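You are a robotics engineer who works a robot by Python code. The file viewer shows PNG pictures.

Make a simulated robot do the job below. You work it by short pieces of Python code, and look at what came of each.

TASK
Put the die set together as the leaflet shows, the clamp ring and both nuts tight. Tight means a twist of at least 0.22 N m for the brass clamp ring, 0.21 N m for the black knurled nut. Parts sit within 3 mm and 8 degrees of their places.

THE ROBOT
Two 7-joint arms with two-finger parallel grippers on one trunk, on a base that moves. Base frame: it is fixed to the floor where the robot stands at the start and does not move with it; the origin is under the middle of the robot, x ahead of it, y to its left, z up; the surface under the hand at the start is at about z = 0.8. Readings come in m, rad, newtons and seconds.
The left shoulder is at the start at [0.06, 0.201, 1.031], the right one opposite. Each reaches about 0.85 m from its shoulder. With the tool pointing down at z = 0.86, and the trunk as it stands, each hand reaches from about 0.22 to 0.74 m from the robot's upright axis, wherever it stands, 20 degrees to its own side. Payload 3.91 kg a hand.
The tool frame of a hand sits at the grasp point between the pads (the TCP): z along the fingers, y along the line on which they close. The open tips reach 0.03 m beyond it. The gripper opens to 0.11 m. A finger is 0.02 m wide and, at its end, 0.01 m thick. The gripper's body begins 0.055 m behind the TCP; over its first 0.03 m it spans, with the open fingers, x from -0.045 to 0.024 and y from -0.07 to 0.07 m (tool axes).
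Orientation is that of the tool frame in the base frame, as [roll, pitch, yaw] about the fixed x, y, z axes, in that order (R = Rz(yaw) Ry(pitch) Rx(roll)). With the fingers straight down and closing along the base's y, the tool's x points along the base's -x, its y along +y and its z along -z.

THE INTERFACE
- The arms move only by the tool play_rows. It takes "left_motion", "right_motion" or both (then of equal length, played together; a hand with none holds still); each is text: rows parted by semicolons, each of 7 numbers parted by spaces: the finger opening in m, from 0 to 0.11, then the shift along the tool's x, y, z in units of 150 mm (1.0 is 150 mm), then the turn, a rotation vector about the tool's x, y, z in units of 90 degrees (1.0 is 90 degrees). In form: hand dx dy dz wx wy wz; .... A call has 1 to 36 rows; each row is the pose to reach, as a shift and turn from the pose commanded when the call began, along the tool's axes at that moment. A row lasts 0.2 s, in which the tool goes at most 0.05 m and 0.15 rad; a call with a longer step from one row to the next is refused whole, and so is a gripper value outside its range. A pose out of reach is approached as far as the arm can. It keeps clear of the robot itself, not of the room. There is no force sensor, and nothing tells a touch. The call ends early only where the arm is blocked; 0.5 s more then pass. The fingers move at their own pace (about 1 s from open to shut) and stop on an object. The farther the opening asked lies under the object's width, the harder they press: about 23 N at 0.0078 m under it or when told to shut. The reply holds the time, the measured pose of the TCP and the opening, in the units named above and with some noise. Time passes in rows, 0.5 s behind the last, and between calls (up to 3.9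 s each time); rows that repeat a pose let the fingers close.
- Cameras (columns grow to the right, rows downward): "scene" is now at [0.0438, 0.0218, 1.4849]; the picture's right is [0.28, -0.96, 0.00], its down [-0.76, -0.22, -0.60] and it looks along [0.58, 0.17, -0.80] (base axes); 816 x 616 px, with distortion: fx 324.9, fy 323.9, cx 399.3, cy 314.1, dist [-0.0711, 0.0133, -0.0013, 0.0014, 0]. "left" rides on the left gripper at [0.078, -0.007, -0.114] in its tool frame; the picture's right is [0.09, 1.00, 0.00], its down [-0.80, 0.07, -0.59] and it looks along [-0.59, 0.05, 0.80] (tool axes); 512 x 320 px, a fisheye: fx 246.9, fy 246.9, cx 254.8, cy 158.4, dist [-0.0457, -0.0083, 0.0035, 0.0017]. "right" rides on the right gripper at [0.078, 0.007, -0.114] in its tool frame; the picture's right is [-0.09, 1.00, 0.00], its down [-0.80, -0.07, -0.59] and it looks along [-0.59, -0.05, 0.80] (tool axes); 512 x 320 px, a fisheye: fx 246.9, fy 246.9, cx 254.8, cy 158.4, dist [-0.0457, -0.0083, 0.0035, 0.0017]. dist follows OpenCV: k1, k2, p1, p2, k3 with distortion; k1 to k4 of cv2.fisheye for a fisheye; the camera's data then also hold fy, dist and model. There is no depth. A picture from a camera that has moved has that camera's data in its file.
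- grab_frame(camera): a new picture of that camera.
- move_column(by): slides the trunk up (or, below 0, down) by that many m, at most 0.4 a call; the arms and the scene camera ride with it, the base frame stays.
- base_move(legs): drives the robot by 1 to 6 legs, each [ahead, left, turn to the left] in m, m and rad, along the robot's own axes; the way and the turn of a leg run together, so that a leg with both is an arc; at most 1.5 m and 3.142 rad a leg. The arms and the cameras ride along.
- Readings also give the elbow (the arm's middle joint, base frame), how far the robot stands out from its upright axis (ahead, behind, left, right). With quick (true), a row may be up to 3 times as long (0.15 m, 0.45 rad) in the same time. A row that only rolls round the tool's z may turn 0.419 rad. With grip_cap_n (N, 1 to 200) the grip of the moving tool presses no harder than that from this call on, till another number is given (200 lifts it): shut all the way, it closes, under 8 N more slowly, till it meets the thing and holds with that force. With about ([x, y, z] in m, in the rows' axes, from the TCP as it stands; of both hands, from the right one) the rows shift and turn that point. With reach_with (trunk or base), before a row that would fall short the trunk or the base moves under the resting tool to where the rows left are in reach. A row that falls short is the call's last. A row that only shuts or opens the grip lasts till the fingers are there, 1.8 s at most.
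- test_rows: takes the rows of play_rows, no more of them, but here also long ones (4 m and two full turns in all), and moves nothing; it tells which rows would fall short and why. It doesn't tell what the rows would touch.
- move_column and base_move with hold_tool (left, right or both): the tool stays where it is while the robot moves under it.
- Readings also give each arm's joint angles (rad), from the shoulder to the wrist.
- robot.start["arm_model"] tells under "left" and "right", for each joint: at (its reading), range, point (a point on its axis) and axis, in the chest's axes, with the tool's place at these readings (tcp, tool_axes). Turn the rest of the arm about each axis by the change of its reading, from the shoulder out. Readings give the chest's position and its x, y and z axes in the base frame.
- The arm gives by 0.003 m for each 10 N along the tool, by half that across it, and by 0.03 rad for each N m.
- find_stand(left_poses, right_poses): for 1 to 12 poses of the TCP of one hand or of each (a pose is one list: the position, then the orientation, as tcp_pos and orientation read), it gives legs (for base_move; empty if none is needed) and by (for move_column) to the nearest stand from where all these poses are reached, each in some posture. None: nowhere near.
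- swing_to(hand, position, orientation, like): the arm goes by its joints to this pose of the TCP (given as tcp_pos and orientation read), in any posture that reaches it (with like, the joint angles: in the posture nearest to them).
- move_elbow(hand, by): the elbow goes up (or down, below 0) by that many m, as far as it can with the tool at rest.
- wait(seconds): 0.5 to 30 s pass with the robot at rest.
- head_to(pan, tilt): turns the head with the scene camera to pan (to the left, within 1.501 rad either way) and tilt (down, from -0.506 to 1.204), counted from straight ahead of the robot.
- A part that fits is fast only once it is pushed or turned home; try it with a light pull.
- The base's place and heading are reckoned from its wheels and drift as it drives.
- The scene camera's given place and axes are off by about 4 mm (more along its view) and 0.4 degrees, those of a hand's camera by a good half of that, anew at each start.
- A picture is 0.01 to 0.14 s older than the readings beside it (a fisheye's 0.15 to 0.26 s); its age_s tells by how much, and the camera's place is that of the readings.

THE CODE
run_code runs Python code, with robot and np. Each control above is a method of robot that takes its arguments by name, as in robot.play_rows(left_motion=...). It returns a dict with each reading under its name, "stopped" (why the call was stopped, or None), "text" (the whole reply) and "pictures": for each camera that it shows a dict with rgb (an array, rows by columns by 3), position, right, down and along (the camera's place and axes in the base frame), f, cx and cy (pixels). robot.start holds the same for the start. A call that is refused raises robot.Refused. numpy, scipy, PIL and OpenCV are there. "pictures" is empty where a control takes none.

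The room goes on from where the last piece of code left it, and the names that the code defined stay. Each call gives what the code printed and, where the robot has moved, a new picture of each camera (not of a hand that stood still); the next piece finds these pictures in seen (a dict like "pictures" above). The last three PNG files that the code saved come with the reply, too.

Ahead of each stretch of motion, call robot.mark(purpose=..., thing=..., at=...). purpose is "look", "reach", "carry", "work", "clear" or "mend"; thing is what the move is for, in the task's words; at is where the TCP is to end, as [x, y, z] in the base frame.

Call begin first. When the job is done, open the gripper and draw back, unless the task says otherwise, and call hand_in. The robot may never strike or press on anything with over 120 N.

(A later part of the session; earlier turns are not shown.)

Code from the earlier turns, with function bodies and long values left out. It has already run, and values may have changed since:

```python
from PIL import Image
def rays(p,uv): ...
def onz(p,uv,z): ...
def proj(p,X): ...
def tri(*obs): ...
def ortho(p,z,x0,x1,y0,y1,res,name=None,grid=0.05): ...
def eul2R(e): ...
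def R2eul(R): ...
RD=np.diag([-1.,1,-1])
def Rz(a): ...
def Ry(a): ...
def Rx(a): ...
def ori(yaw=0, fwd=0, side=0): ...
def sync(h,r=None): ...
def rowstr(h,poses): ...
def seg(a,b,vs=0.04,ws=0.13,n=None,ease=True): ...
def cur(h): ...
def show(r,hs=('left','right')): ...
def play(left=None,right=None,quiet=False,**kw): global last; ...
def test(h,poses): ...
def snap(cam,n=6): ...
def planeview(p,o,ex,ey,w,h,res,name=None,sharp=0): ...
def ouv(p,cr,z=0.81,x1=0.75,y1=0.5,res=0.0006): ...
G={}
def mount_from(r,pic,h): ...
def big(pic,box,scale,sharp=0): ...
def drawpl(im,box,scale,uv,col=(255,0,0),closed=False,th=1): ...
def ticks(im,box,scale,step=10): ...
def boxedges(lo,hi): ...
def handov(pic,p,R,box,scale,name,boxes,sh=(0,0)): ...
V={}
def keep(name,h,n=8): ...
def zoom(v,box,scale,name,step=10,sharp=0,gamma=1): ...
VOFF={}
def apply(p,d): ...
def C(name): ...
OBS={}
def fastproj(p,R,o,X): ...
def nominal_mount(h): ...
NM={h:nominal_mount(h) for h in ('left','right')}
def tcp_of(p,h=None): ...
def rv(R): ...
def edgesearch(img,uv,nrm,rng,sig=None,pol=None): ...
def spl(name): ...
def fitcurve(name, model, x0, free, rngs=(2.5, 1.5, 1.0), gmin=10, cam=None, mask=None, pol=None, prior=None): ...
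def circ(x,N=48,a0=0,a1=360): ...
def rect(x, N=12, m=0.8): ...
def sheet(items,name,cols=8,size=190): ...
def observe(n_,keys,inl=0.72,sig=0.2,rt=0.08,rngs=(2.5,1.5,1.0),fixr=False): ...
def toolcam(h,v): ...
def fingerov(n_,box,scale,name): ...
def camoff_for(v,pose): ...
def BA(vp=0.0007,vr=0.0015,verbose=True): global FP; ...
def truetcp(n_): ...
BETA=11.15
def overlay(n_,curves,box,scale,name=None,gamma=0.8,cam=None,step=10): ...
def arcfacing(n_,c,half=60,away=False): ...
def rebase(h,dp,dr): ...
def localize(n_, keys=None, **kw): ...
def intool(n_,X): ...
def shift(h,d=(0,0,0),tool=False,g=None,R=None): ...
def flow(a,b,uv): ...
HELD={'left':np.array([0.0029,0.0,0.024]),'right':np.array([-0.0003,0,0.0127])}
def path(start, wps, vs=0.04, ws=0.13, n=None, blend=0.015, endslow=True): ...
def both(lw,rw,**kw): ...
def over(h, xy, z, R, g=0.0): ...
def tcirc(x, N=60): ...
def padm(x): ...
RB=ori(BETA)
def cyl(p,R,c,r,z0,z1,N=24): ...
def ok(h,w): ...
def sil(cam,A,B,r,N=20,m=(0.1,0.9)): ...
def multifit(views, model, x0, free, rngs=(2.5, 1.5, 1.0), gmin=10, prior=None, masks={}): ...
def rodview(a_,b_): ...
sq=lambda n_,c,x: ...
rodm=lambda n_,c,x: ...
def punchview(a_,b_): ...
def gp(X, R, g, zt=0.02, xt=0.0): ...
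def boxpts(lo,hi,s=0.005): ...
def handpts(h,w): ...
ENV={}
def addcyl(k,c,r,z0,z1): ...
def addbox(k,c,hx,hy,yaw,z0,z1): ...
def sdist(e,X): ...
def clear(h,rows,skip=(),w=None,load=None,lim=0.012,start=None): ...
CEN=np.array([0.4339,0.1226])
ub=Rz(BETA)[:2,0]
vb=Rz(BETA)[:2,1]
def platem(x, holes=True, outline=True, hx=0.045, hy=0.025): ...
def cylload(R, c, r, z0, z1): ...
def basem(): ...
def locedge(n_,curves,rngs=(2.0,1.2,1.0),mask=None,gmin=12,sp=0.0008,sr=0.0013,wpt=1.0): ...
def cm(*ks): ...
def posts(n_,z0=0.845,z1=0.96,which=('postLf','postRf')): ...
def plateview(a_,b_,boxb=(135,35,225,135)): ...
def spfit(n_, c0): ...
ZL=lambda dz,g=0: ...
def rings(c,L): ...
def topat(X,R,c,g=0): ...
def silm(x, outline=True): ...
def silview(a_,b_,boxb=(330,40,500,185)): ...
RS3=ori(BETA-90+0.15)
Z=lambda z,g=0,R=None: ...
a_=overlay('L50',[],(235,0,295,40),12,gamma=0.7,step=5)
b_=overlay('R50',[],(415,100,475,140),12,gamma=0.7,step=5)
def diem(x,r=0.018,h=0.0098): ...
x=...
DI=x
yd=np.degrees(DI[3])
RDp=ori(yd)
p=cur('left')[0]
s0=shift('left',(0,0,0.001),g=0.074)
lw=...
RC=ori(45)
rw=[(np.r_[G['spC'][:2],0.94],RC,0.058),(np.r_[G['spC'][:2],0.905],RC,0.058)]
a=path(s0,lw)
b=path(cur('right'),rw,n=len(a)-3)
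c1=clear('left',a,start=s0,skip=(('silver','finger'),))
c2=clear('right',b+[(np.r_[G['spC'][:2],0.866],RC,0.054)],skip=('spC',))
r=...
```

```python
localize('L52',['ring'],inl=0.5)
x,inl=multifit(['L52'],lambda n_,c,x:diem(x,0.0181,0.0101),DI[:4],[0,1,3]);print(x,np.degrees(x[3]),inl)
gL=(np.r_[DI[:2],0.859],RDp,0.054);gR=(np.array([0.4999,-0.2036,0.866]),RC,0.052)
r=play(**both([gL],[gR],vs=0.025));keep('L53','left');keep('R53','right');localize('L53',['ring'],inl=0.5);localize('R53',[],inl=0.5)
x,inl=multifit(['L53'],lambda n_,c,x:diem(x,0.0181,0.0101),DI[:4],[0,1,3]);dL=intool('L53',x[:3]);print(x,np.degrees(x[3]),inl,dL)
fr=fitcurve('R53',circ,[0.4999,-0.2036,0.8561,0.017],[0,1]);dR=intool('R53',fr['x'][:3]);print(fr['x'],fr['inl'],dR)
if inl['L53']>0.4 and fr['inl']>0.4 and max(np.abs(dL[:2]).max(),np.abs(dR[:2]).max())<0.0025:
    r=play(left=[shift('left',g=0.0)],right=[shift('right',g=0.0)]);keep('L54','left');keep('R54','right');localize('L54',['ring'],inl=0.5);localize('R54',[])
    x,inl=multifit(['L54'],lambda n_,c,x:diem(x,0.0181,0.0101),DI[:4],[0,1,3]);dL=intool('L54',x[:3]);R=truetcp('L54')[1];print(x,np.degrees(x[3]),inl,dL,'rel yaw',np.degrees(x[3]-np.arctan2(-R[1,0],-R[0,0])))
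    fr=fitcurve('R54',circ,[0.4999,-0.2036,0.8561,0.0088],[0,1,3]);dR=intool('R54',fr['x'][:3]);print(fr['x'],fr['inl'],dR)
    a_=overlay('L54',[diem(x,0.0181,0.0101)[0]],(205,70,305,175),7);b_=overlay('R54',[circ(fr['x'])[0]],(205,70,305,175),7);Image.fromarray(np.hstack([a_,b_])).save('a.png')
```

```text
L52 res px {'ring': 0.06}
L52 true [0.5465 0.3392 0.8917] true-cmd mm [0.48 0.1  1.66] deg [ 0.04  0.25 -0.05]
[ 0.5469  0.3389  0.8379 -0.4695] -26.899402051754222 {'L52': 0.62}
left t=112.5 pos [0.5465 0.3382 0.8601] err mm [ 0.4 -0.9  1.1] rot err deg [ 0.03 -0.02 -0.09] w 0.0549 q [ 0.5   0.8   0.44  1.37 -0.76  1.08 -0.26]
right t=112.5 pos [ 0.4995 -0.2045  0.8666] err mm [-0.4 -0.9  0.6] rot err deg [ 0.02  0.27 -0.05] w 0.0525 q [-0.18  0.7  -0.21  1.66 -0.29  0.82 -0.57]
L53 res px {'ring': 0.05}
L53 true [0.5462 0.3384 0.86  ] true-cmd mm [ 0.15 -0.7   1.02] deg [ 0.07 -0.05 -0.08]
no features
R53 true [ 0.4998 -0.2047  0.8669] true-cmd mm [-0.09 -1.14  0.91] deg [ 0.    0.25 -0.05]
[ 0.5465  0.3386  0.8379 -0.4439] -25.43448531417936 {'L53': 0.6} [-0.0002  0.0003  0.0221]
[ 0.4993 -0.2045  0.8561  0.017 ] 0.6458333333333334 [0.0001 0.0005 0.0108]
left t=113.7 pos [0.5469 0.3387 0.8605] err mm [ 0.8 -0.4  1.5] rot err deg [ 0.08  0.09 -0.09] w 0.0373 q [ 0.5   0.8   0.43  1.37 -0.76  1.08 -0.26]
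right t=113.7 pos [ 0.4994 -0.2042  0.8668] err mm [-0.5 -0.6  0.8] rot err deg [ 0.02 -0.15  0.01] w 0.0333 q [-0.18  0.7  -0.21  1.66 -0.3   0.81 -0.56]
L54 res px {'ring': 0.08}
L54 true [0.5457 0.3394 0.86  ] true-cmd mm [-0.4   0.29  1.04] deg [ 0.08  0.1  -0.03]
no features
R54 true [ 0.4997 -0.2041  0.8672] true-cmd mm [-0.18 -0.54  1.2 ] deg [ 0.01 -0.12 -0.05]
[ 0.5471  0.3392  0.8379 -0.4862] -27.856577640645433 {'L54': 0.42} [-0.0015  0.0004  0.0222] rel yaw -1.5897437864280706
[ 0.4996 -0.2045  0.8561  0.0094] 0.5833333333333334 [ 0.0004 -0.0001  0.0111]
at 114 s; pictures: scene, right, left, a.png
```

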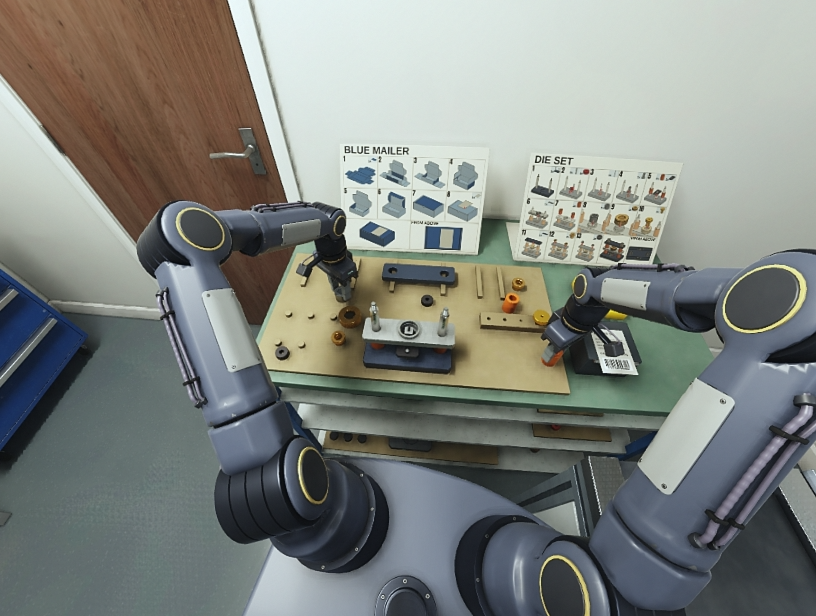

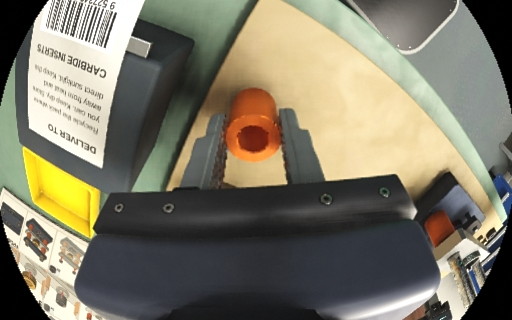

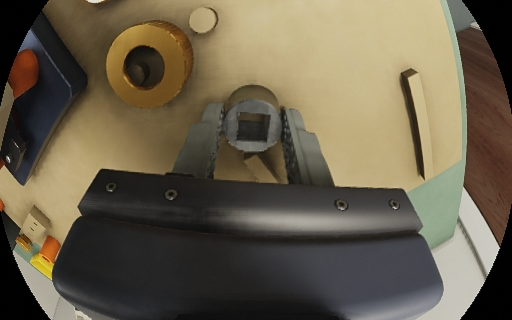

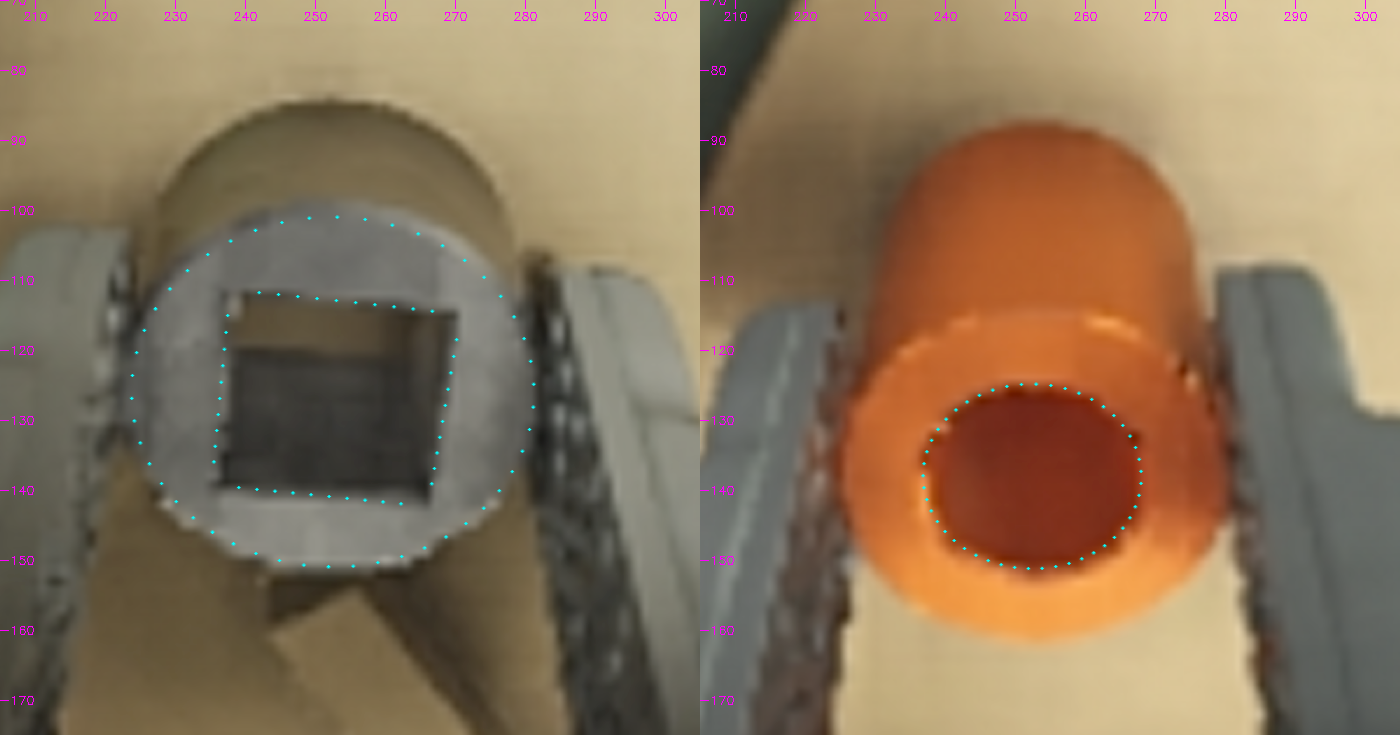

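```python
ENV.pop('spC');ENV.pop('die')
HELD['right']=np.array([0.0004,0,0.056]);loadC=cylload(RD,(0,0,0.011),0.017,-0.045,0)
RC2=ori(35);p=cur('right')[0];pL=cur('left')[0]
rw=[(np.r_[p[:2],0.93],RC,0),(np.array([0.46,-0.03,1.06]),RC2,0),(np.array([0.43,0.15,1.065]),RC2,0),over('right',G['postLf'],1.06,RC2),over('right',G['postLf'],1.046,RC2)]
lw=[(np.r_[pL[:2],0.90],RDp,0),(np.array([0.50,0.365,0.99]),ori(-5),0)]
M=both(lw,rw);c1=clear('right',M['right'],w=0.034,load=loadC,skip=('board',));ok('left',lw);ok('right',rw)
robot.mark(purpose='carry',thing='third orange spacer',at=list(map(float,rw[-1][0])))
if c1>0.004:
    r=play(**M);keep('R55','right');keep('L55','left')
    def silver_m(): return silm(np.r_[CEN,0.8965,np.radians(BETA)])
    locedge('R55',[basem()]+cm('nutR','nutL','bushL'));locedge('L55',[basem()]+cm('ring','bushL','nutL'))
    def spview(a_,b_,k,boxb):
        p,R=truetcp(a_)
        cv_=[cyl(p,R,HELD['right'],0.017,0.011,0.056,36),np.r_[circ([*G[k][:2],0.983,0.004],16)[0],circ([*G[k][:2],0.962,0.008],20)[0],circ([*G[k][:2],0.8965,0.008],20)[0]],basem()[0]]
        a=overlay(a_,cv_,(205,30,305,170),5.5,gamma=0.7);b=overlay(b_,cv_,boxb,5.5,gamma=0.7);Image.fromarray(np.hstack([a,b])).save('a.png')
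        print('bore-post mm',np.round((p+R@HELD['right']-np.r_[G[k][:2],0.983])*1e3,2))
    spview('R55','L55','postLf',(0,0,160,140))
```

```text
right clearances: {}
left t=117.5 pos [0.5004 0.3662 0.99  ] err mm [0.4 1.2 0. ] rot err deg [ 0.02 -0.17 -0.31] w 0.0373 q [ 0.5   0.48  0.42  1.41 -0.57  1.28 -0.05]
right t=117.5 pos [0.42   0.1944 1.0468] err mm [-0.3  0.9  0.8] rot err deg [-0.15 -0.04  0.16] w 0.0333 q [-0.93  0.98 -0.08  0.96 -0.16  1.47  0.3 ]
R55 edges 105/256 true [0.4199 0.1946 1.0469] true-cmd mm [-0.43  1.09  0.9 ] deg [-0.13 -0.02  0.08]
L55 edges 124/256 true [0.5003 0.3652 0.9902] true-cmd mm [0.25 0.23 0.18] deg [-0.04 -0.08 -0.26]
bore-post mm [-0.41  0.97  7.9 ]
at 118 s; pictures: scene, right, left, a.png
```

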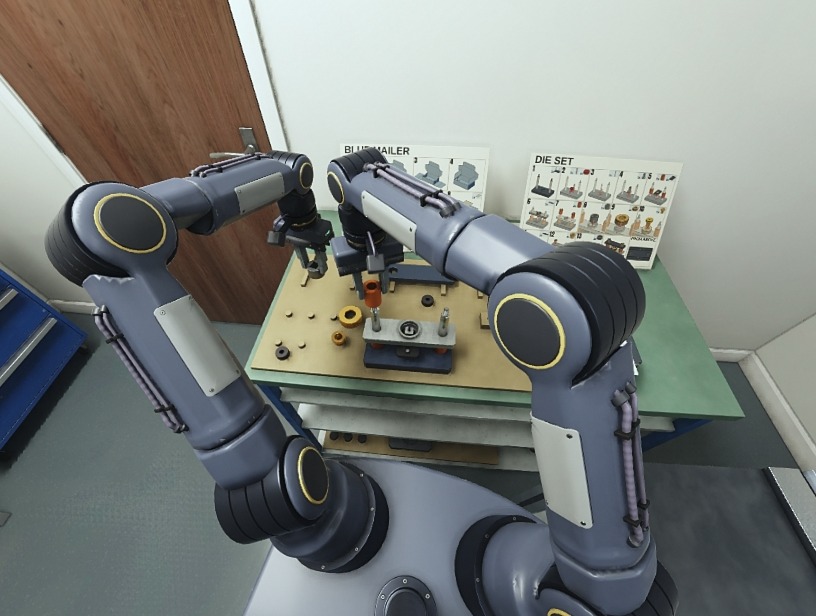

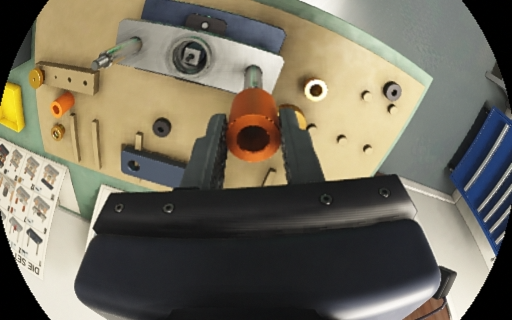

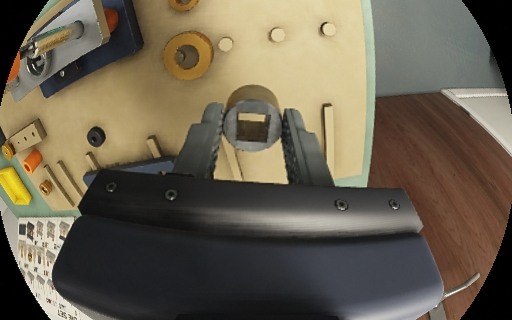

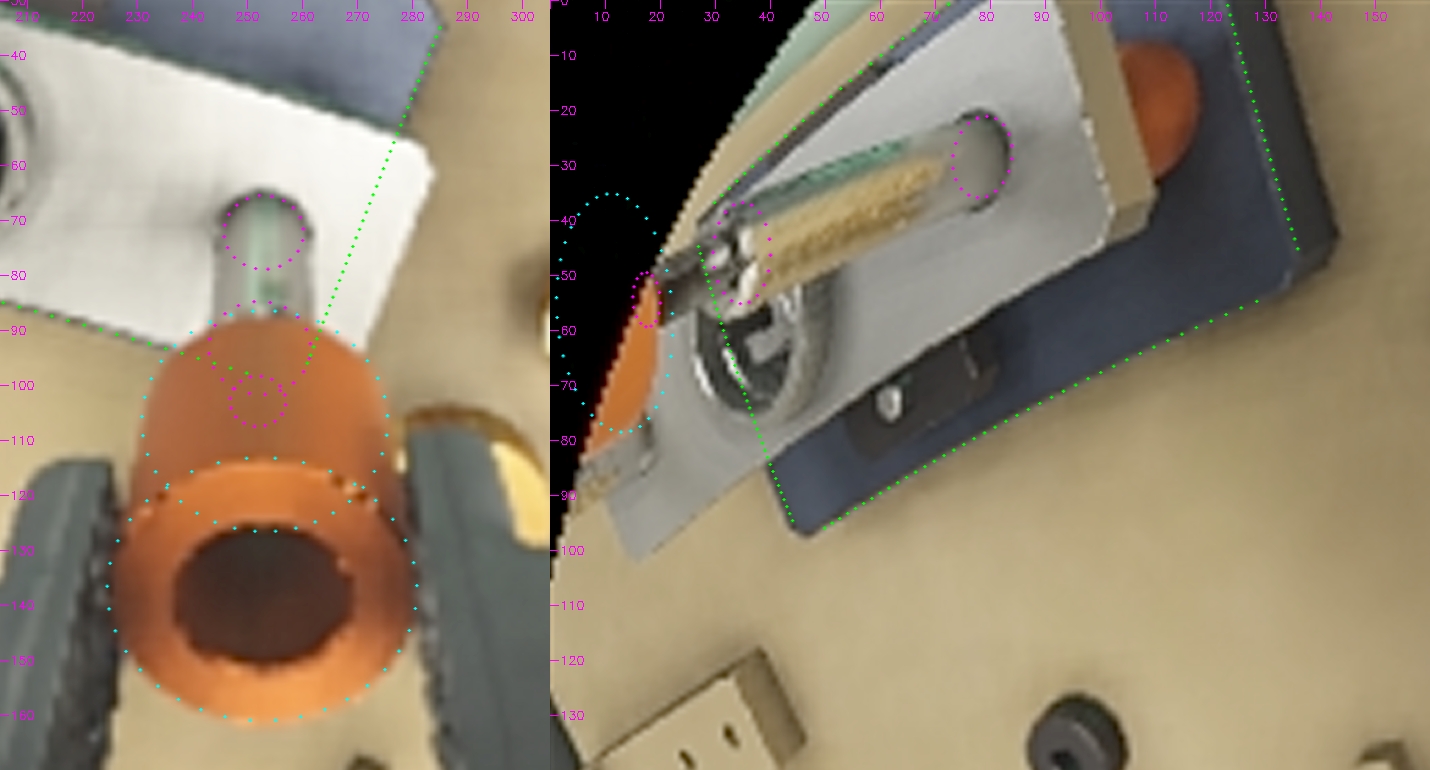

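```python
def thread(h,corr,z1,z2,R,steps=(0.25,0.52,0.74,0.88,1.0)):
    p=cur(h)[0];q=p+np.r_[corr,0]
    r=play(**{h:[(np.r_[q[:2],p[2]+(z1-p[2])*s],R,0) for s in steps]})
    if r[h+'_tcp_pos'][2]-z1>0.003: raise RuntimeError('held up at the shoulder')
    return play(**{h:path(cur(h),[(np.r_[q[:2],z2],R,0)],vs=0.022)})
robot.mark(purpose='carry',thing='third orange spacer',at=[*map(float,cur('right')[0][:2]),0.9525])
r=thread('right',[0.0003,-0.0008],1.011,0.951,RC2)
keep('R56','right');keep('L56','left');locedge('R56',[basem()]+cm('nutR','nutL','bushL'));locedge('L56',[basem()]+cm('ring','bushL','nutL'));spview('R56','L56','postLf',(0,0,160,140))
```

```text
right t=118.9 pos [0.4202 0.193  1.0121] err mm [-0.4  0.3  1.1] rot err deg [ 0.01 -0.07  0.16] w 0.0333 q [-0.92  1.   -0.08  1.05 -0.16  1.36  0.31]
right t=120.2 pos [0.4199 0.1942 0.9524] err mm [-0.7  1.5  1.4] rot err deg [ 0.16 -0.17 -0.07] w 0.0333 q [-0.9   1.05 -0.08  1.15 -0.17  1.21  0.32]
R56 edges 131/256 true [0.4199 0.1933 0.9528] true-cmd mm [-0.66  0.63  1.75] deg [ 0.05 -0.12 -0.08]
L56 edges 100/256 true [0.5004 0.3651 0.9899] true-cmd mm [ 0.36  0.09 -0.09] deg [-0.02 -0.09 -0.28]
bore-post mm [ -0.24  -0.12 -86.25]
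at 120 s; pictures: scene, right, a.png
```

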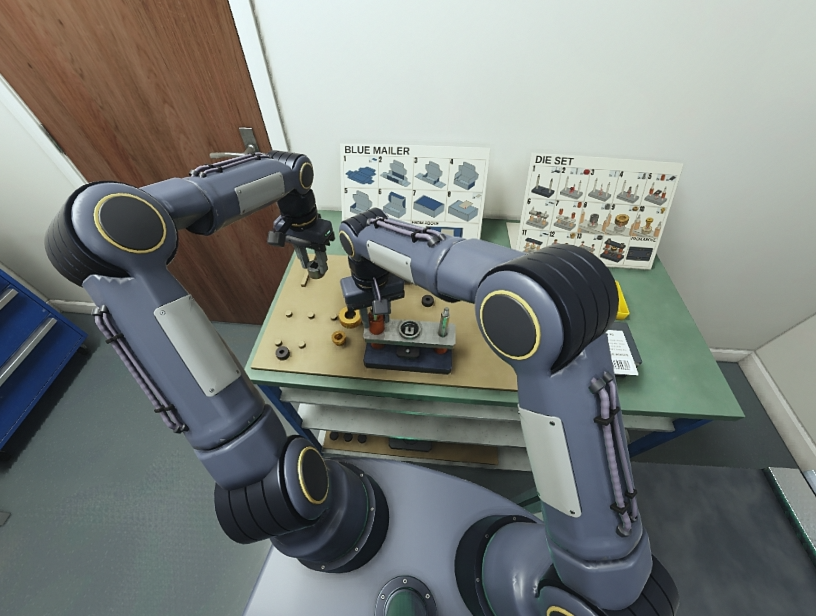

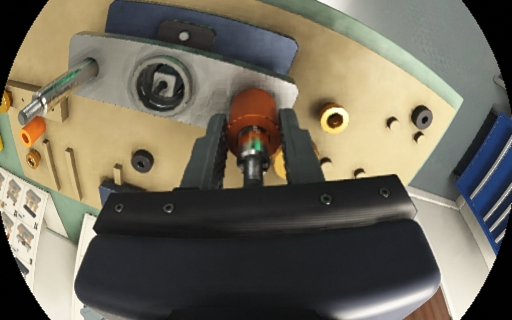

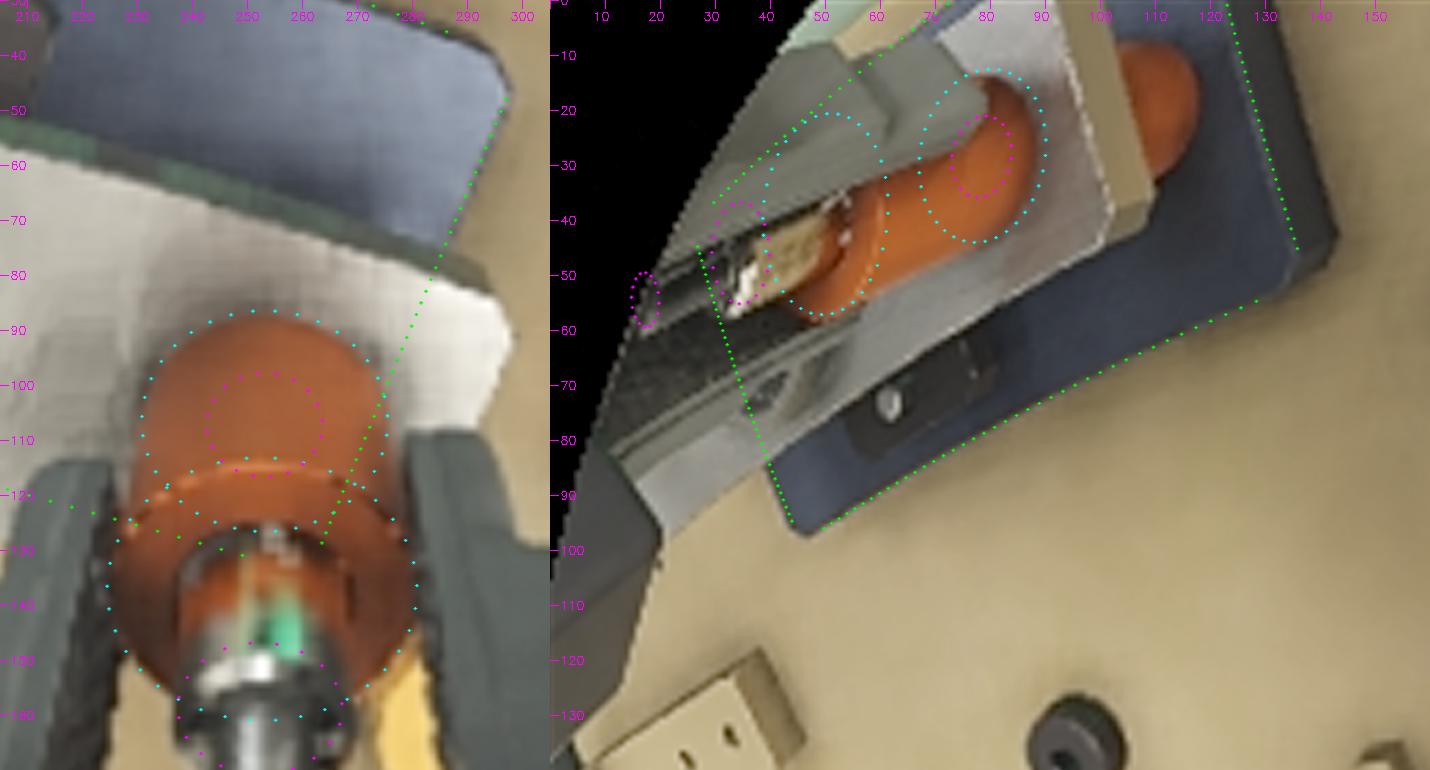

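```python
addcyl('spL2',G['postLf'],0.017,0.8965,0.9415)
p=cur('right')[0];s0=shift('right',(0,0,0.001),g=0.052);RC3=ori(25);sB=G['spB']
rw=[(np.r_[p[:2],1.03],RC2,0.052),(np.array([0.50,0.12,1.035]),RC3,0.055),(np.r_[sB[:2],0.96],RC3,0.058),(np.r_[sB[:2],0.90],RC3,0.058)]
b=path(s0,rw);c1=clear('right',b+[(np.r_[sB[:2],0.866],RC3,0.054)],start=s0,skip=('spB',('spL2','finger')));ok('right',rw)
if c1>0.004:
    robot.mark(purpose='clear',thing='third orange spacer',at=list(map(float,rw[0][0])))
    r=play(right=[s0],quiet=True)
    robot.mark(purpose='reach',thing='fourth orange spacer',at=[*map(float,sB[:2]),0.866])
    r=play(right=b);keep('R57','right');localize('R57',['upunch','nutR','topR'],inl=0.5)
    fr=fitcurve('R57',circ,[*sB,0.017],[0,1]);print(fr['x'],fr['inl'],sB)
    if fr['inl']>0.5 and np.linalg.norm(fr['x'][:2]-sB[:2])<0.003:
        r=play(right=path(cur('right'),[(np.r_[(fr['x'][:2]+sB[:2])/2,0.866],RC3,0.052)],vs=0.025));keep('R58','right');localize('R58',['upunch','nutR','topR'],inl=0.5)
        fr=fitcurve('R58',circ,[*sB,0.017],[0,1]);dR=intool('R58',fr['x'][:3]);print(fr['x'],fr['inl'],dR)
```

```text
right clearances: {}
right t=124.6 pos [ 0.6314 -0.0982  0.9007] err mm [-0.2 -0.6  0.7] rot err deg [-0.26 -0.06  0.13] w 0.0582 q [-0.29  1.07 -0.17  0.92 -0.21  1.23 -0.16]
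R57 res px {'upunch': 0.09, 'nutR': 0.21}
R57 true [ 0.6314 -0.0988  0.9002] true-cmd mm [-0.24 -1.16  0.22] deg [-0.27 -0.05  0.01]
[ 0.6319 -0.0979  0.8561  0.017 ] 0.7916666666666666 [ 0.6316 -0.0976  0.8561]
right t=125.6 pos [ 0.6318 -0.0976  0.8678] err mm [0.  0.2 1.8] rot err deg [-0.31 -0.08  0.13] w 0.0525 q [-0.27  1.12 -0.17  0.94 -0.21  1.16 -0.16]
R58 res px {'upunch': 0.22, 'nutR': 0.51}
R58 true [ 0.6317 -0.098   0.8667] true-cmd mm [-0.04 -0.24  0.7 ] deg [-0.28 -0.05  0.02]
[ 0.6315 -0.0978  0.8561  0.017 ] 0.7916666666666666 [0.0001 0.0003 0.0106]
at 126 s; pictures: scene, right
```

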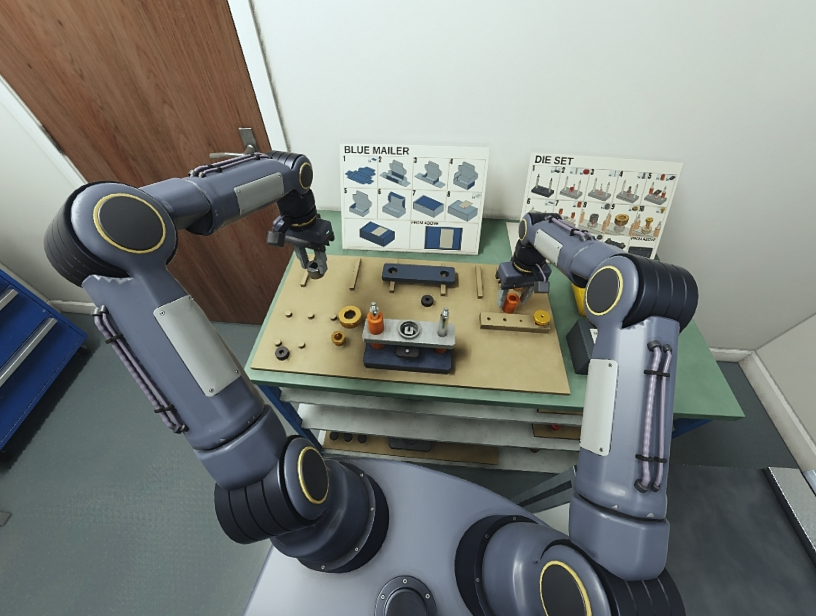

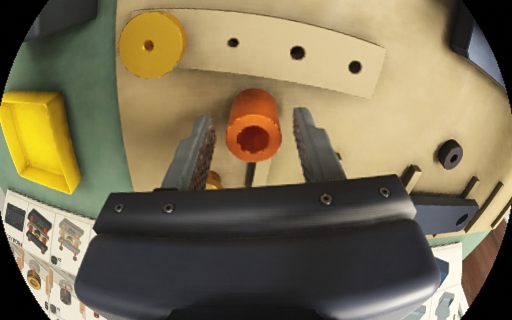

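```python
ENV.pop('spB');HELD['right']=np.array([0.0002,0,0.0556]);p=cur('right')[0]
rw=[(np.r_[p[:2],0.93],RC3,0),(np.array([0.51,0.0,1.06]),RC3,0),over('right',G['postRf'],1.06,RC3),over('right',G['postRf'],1.046,RC3)]
b=path(shift('right',g=0.0),rw);c1=clear('right',b,w=0.034,load=loadC,skip=('board',));ok('right',rw)
if c1>0.004:
    r=play(right=[shift('right',g=0.0)])
    robot.mark(purpose='carry',thing='fourth orange spacer',at=list(map(float,rw[-1][0])))
    r=play(right=b);keep('R59','right');keep('L59','left')
    locedge('R59',[basem()]+cm('nutR','ring','bushL','upunch'));locedge('L59',[basem()]+cm('ring','bushL','nutL'));spview('R59','L59','postRf',(0,0,160,140))
```

```text
right clearances: {}
right t=126.8 pos [ 0.6316 -0.0988  0.8653] err mm [-0.2 -1.  -0.7] rot err deg [-0.01  0.25  0.13] w 0.0334 q [-0.26  1.12 -0.17  0.94 -0.21  1.17 -0.16]
right t=129.6 pos [0.4471 0.0522 1.0461] err mm [-0.9  0.2  0.1] rot err deg [-0.1   0.14 -0.04] w 0.0334 q [-0.78  0.7  -0.16  1.34 -0.18  1.33  0.27]
R59 edges 115/288 true [0.4463 0.0511 1.0473] true-cmd mm [-1.72 -0.9   1.34] deg [-0.1   0.17  0.04]
L59 edges 130/256 true [0.5003 0.3652 0.9902] true-cmd mm [0.31 0.17 0.21] deg [-0.04 -0.08 -0.26]
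bore-post mm [-1.88 -1.    8.74]
at 130 s; pictures: scene, right, a.png
```

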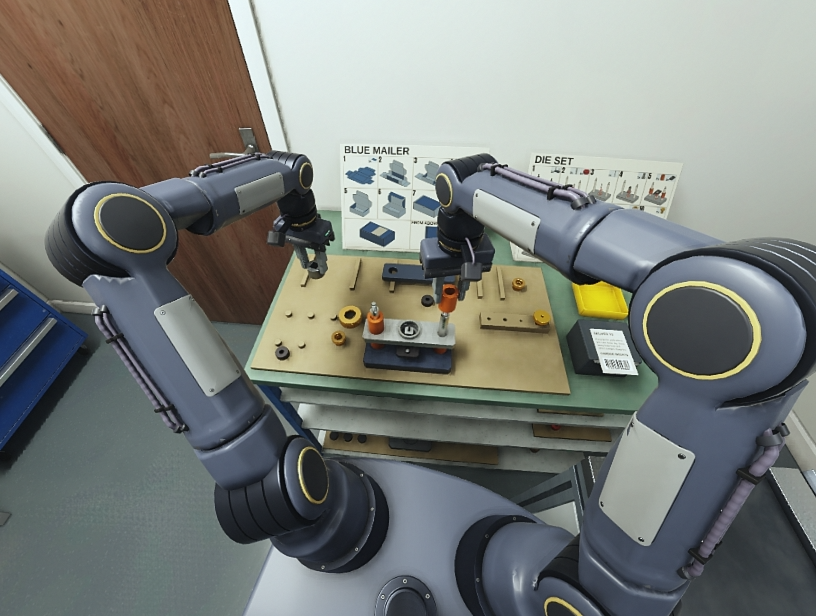

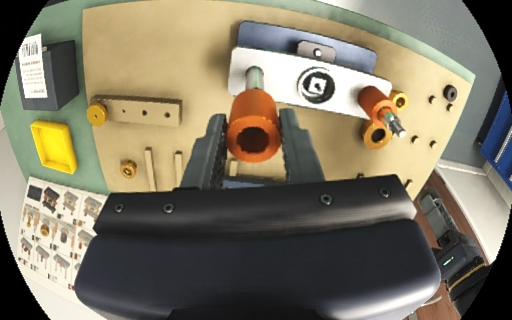

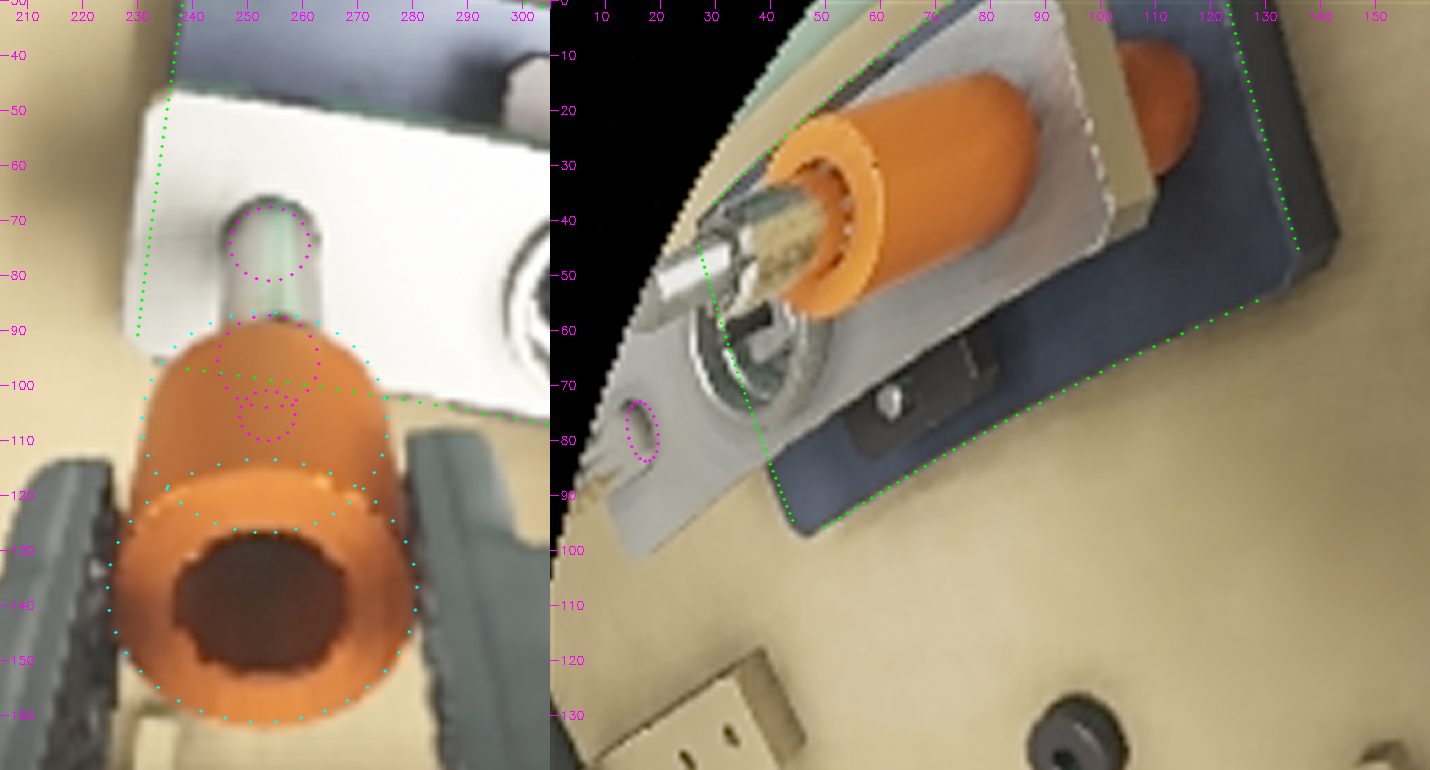

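```python
robot.mark(purpose='carry',thing='fourth orange spacer',at=[*map(float,cur('right')[0][:2]),0.952])
r=thread('right',[0.0011,0.0006],1.011,0.9495,RC3)
keep('R60','right');locedge('R60',[basem()]+cm('nutR','ring','bushL','upunch'))
# the punch and the boss as they stand now
for n_ in ('R56','R60'):
    x,inl=multifit([n_],sq,[*CEN,0.8995,0.009,np.radians(BETA)],[0,1,4]);print(n_,'punch',(x[:2]-CEN)@Rz(BETA)[:2,:2]*1e3,np.degrees(x[4]),inl)
x,inl=multifit(['R55','R56','R59','R60','L51'],sq,[*CEN,0.8995,0.009,np.radians(BETA)],[0,1,2,4]);print('punch',(x[:2]-CEN)@Rz(BETA)[:2,:2]*1e3,x[2],np.degrees(x[4]),inl);PU=x
xb,inl=multifit(['R55','R56','R59','R60','L55'],lambda n_,c,x:circ(x,60),[*CEN,0.907,0.0197],range(4),rngs=(2,1.2,1));print('boss in',(xb[:2]-CEN)@Rz(BETA)[:2,:2]*1e3,xb,inl)
cv_=[sq(0,0,PU)[0],circ(xb,60)[0]]
Image.fromarray(np.hstack([overlay('R56',cv_,(125,50,200,125),9),overlay('R60',cv_,(305,75,380,150),9)])).save('a.png')
```

```text
right t=130.9 pos [0.4485 0.0525 1.0117] err mm [-0.6 -0.1  0.7] rot err deg [-0.03  0.55  0.07] w 0.0334 q [-0.76  0.73 -0.16  1.39 -0.18  1.24  0.27]
right t=132.2 pos [0.4473 0.0511 0.9525] err mm [-1.8 -1.5  3. ] rot err deg [0.11 0.11 0.01] w 0.0334 q [-0.73  0.8  -0.16  1.49 -0.19  1.07  0.28]
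R60 edges 94/288 true [0.4469 0.0513 0.9539] true-cmd mm [-2.25 -1.38  4.43] deg [0.07 0.12 0.  ]
R56 punch [-0.1663  0.6336] 12.307270675635252 {'R56': 0.62}
R60 punch [-1.7124 -0.3978] 11.47864199118797 {'R60': 0.85}
punch [0.7151 0.4342] 0.8979949464750749 11.727077617352036 {'R55': 0.9, 'R56': 0.65, 'R59': 0.28, 'R60': 0.6, 'L51': 0.53}
boss in [0.0959 0.106 ] [0.434  0.1227 0.9064 0.0195] {'R55': 0.62, 'R56': 0.77, 'R59': 0.42, 'R60': 0.25, 'L55': 0.3}
at 132 s; pictures: scene, right, a.png
```

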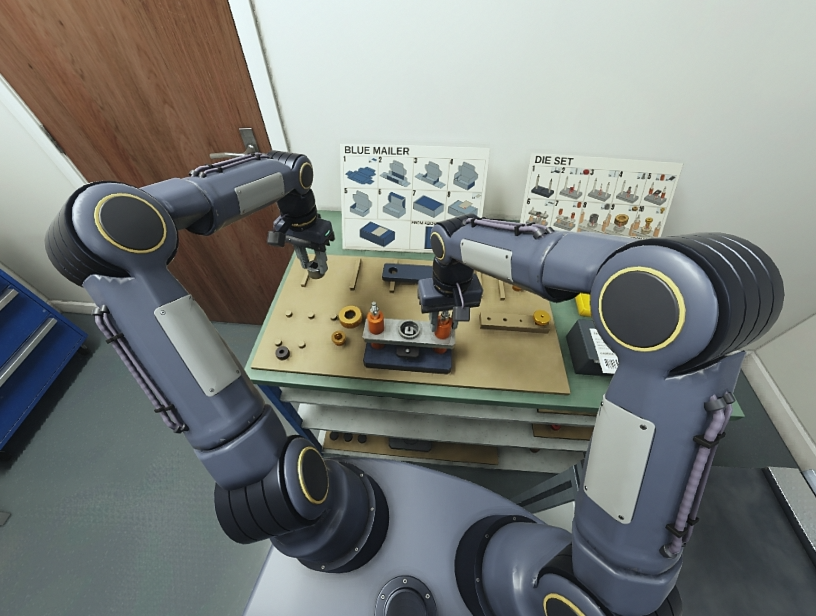

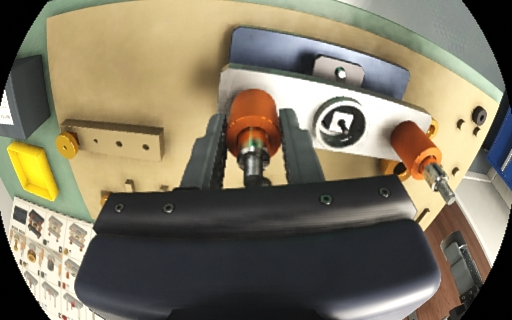

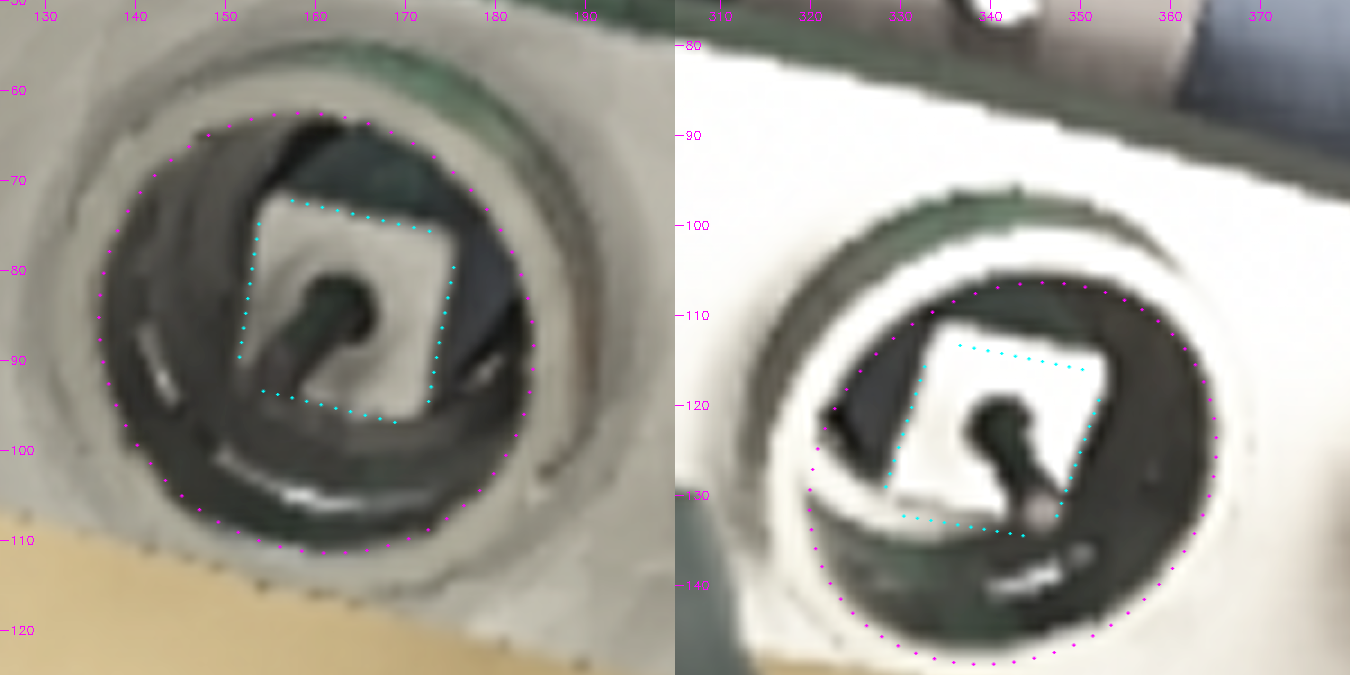

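```python
for key in [k for k in OBS if k[0]=='R60']: del OBS[key]
addcyl('spR2',G['postRf'],0.017,0.8965,0.9415)
def toolview(name,srcs):
    # average of pictures of one hand, with the camera placed in the tool frame turned fingers-down (RD)
    v=dict(V[srcs[0]]);v.pop('spl',None);v['rgb']=np.mean([V[s]['rgb'] for s in srcs],axis=0).astype(np.uint8);h=v['cam'];t,Rm=NM[h]
    v['position']=RD@t;v['right'],v['down'],v['along']=(RD@Rm).T;v.pop('tcp',None);v.pop('cmd',None);V[name]=v;VOFF[name]=np.zeros(6)
toolview('TL',['L55','L56','L59'])
x,inl=multifit(['TL'],lambda n_,c,x:rect([x[0],x[1],x[2],x[4],x[4],x[3]],14,0.8),[0.001,0,-0.0222,0,0.0101],[0,1,3,4]);print('hole',x*1e3,np.degrees(x[3]),inl);DH=x
xo,inl=multifit(['TL'],lambda n_,c,x:circ(x,60),[0.001,0,-0.0222,0.0185],[0,1,3]);print('top',xo*1e3,inl)
xb,inl=multifit(['TL'],lambda n_,c,x:circ(x,40,180-70,180+70),[0.001,0,-0.049,0.0185],[0,1,3]);print('bottom',xb*1e3,inl)
overlay('TL',[rect([*DH[:3],DH[4],DH[4],DH[3]],14,1)[0],circ(xo,60)[0],circ(xb,60)[0]],(212,75,295,160),11,'a.png',gamma=0.7,step=5);
```

```text
hole [  1.8846   0.384  -22.2    -14.3211  10.1371] -0.8205387062769489 {'TL': 0.64}
top [  0.917   -0.1502 -22.2     19.1786] {'TL': 0.68}
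bottom [  1.3123   0.006  -49.      19.2095] {'TL': 0.95}
at 132 s; pictures: a.png
```

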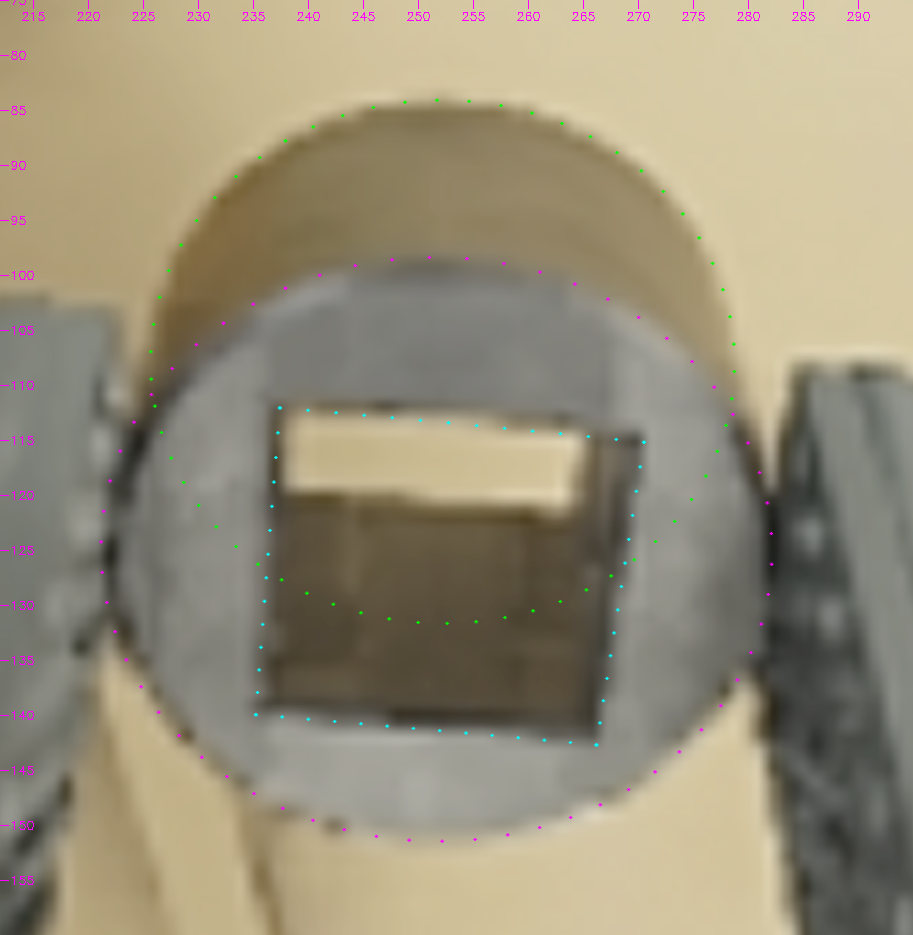

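```python
HELD['left']=np.array([-0.0013,0,0.049]);loadI=cylload(RD,(-0.0013,0,0.022),0.019,-0.027,0)
p=cur('right')[0];s0=shift('right',(-0.001,-0.0007,0.002),g=0.052);RI=ori(11.9)
rw=[(np.r_[p[:2],1.03],RC3,0.052),(np.array([0.458,-0.02,1.03]),ori(18),0.056),(np.array([0.47,-0.085,1.0]),RB,0.06)]
lw=[(np.array([0.505,0.16,0.995]),RI,0),over('left',CEN,0.992,RI),over('left',CEN,0.961,RI)]
b=path(s0,rw);a=[cur('left')]*3+path(cur('left'),lw,vs=0.035);print(len(a),len(b))
c1=clear('right',b,start=s0,skip=(('spR2','finger'),));c2=clear('left',a,w=0.038,load=loadI,skip=('rod','boss'))
if min(c1,c2)>0.004:
    robot.mark(purpose='clear',thing='fourth orange spacer',at=list(map(float,rw[0][0])))
    r=play(right=[s0[:2]+(0,),s0],quiet=True)
    robot.mark(purpose='carry',thing='die insert',at=list(map(float,lw[-1][0])))
    r=play(left=a,right=b);keep('L61','left');keep('R61','right')
```

```text
14 7
right clearances: {}
left clearances: {}
left t=137.0 pos [0.4333 0.1223 0.9636] err mm [ 0.7 -0.   2.6] rot err deg [-0.04  0.34 -0.41] w 0.0373 q [ 0.03  0.5   0.45  1.8  -0.6   1.11  0.93]
right t=137.0 pos [ 0.4696 -0.0853  0.9986] err mm [-0.4 -0.3 -1.4] rot err deg [-0.12  0.15  0.17] w 0.0594 q [-0.58  0.56 -0.26  1.58 -0.21  1.15  0.25]
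at 137 s; pictures: scene, right, left
```

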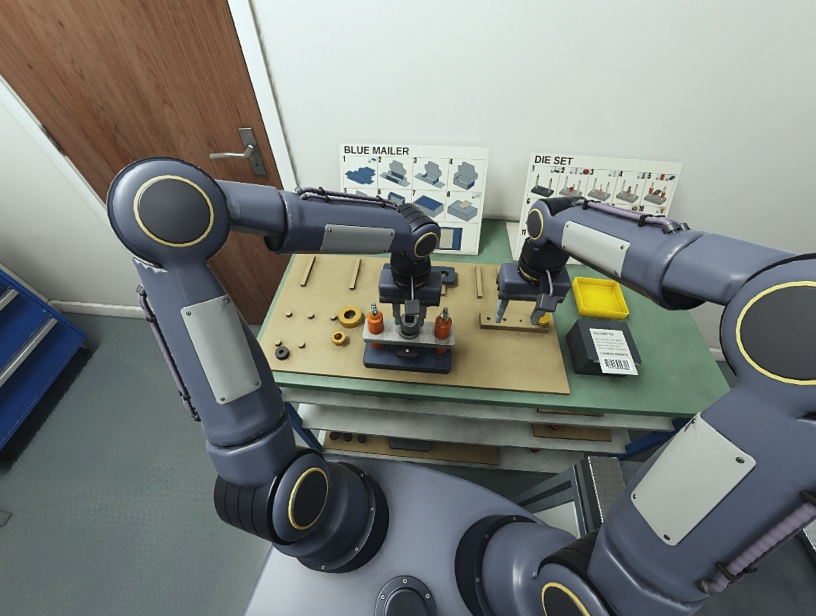

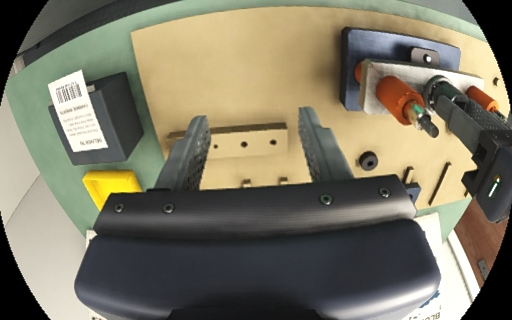

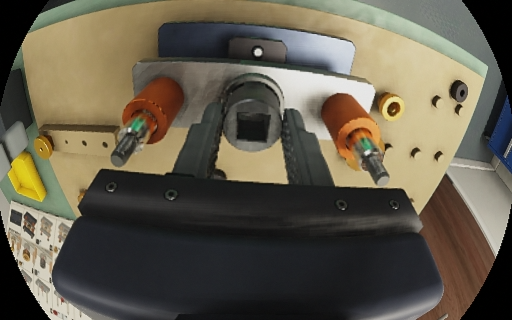

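```python
def part(c,idx): return (c[0][idx],c[1][idx])
def basefront(): # near long edge and the near halves of the ends
    X,T=basem();u=(X[:,:2]-CEN)@ub;return X[u<-0.02],T[u<-0.02]
def silverm(): return rect([*CEN,0.8965,0.029,0.1,np.radians(BETA)],36,0.85)
def studs(): return [circ([*G[k][:2],0.983,0.004],20) for k in ('postLf','postRf')]
locedge('L61',[basefront(),silverm()]+studs()+cm('bushL','nutL','upunch'));locedge('R61',[basem()]+cm('nutR'))
def dieview(a_,b_):
    p,R=truetcp(a_);c=p+R@HELD['left']
    cv_=[cyl(p,R,HELD['left'],0.019,0.0222,0.049,48),np.r_[circ([*CEN,0.9065,0.0196],60)[0],circ([*CEN,0.9065,0.0225],60)[0],circ([*CEN,0.8965,0.0235],60)[0]],silverm()[0]]
    a=overlay(a_,cv_,(212,60,295,160),8,gamma=0.6,step=5);b=overlay(b_,cv_,(415,62,475,122),13.34,gamma=0.6,step=5);Image.fromarray(np.hstack([a,b[:800]])).save('a.png')
    a=overlay(a_,[],(212,60,295,160),8,gamma=0.6,step=5);b=overlay(b_,[],(415,62,475,122),13.34,gamma=0.6,step=5);Image.fromarray(np.hstack([a,b[:800]])).save('b.png')
    print('insert-boss mm (board axes)',np.round((c-np.r_[CEN,0.9065])@Rz(BETA)*1e3,2),'yaw',np.degrees(np.arctan2(-R[1,0],-R[0,0])))
dieview('L61','R61')
```

```text
L61 edges 183/344 true [0.4329 0.1224 0.9613] true-cmd mm [0.32 0.06 0.28] deg [-0.02  0.32 -0.37]
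R61 edges 105/192 true [ 0.4691 -0.0856  0.9988] true-cmd mm [-0.95 -0.58 -1.15] deg [-0.24  0.14  0.16]
insert-boss mm (board axes) [0.05 0.03 5.77] yaw 11.533590911867268
at 137 s; pictures: a.png, b.png
```

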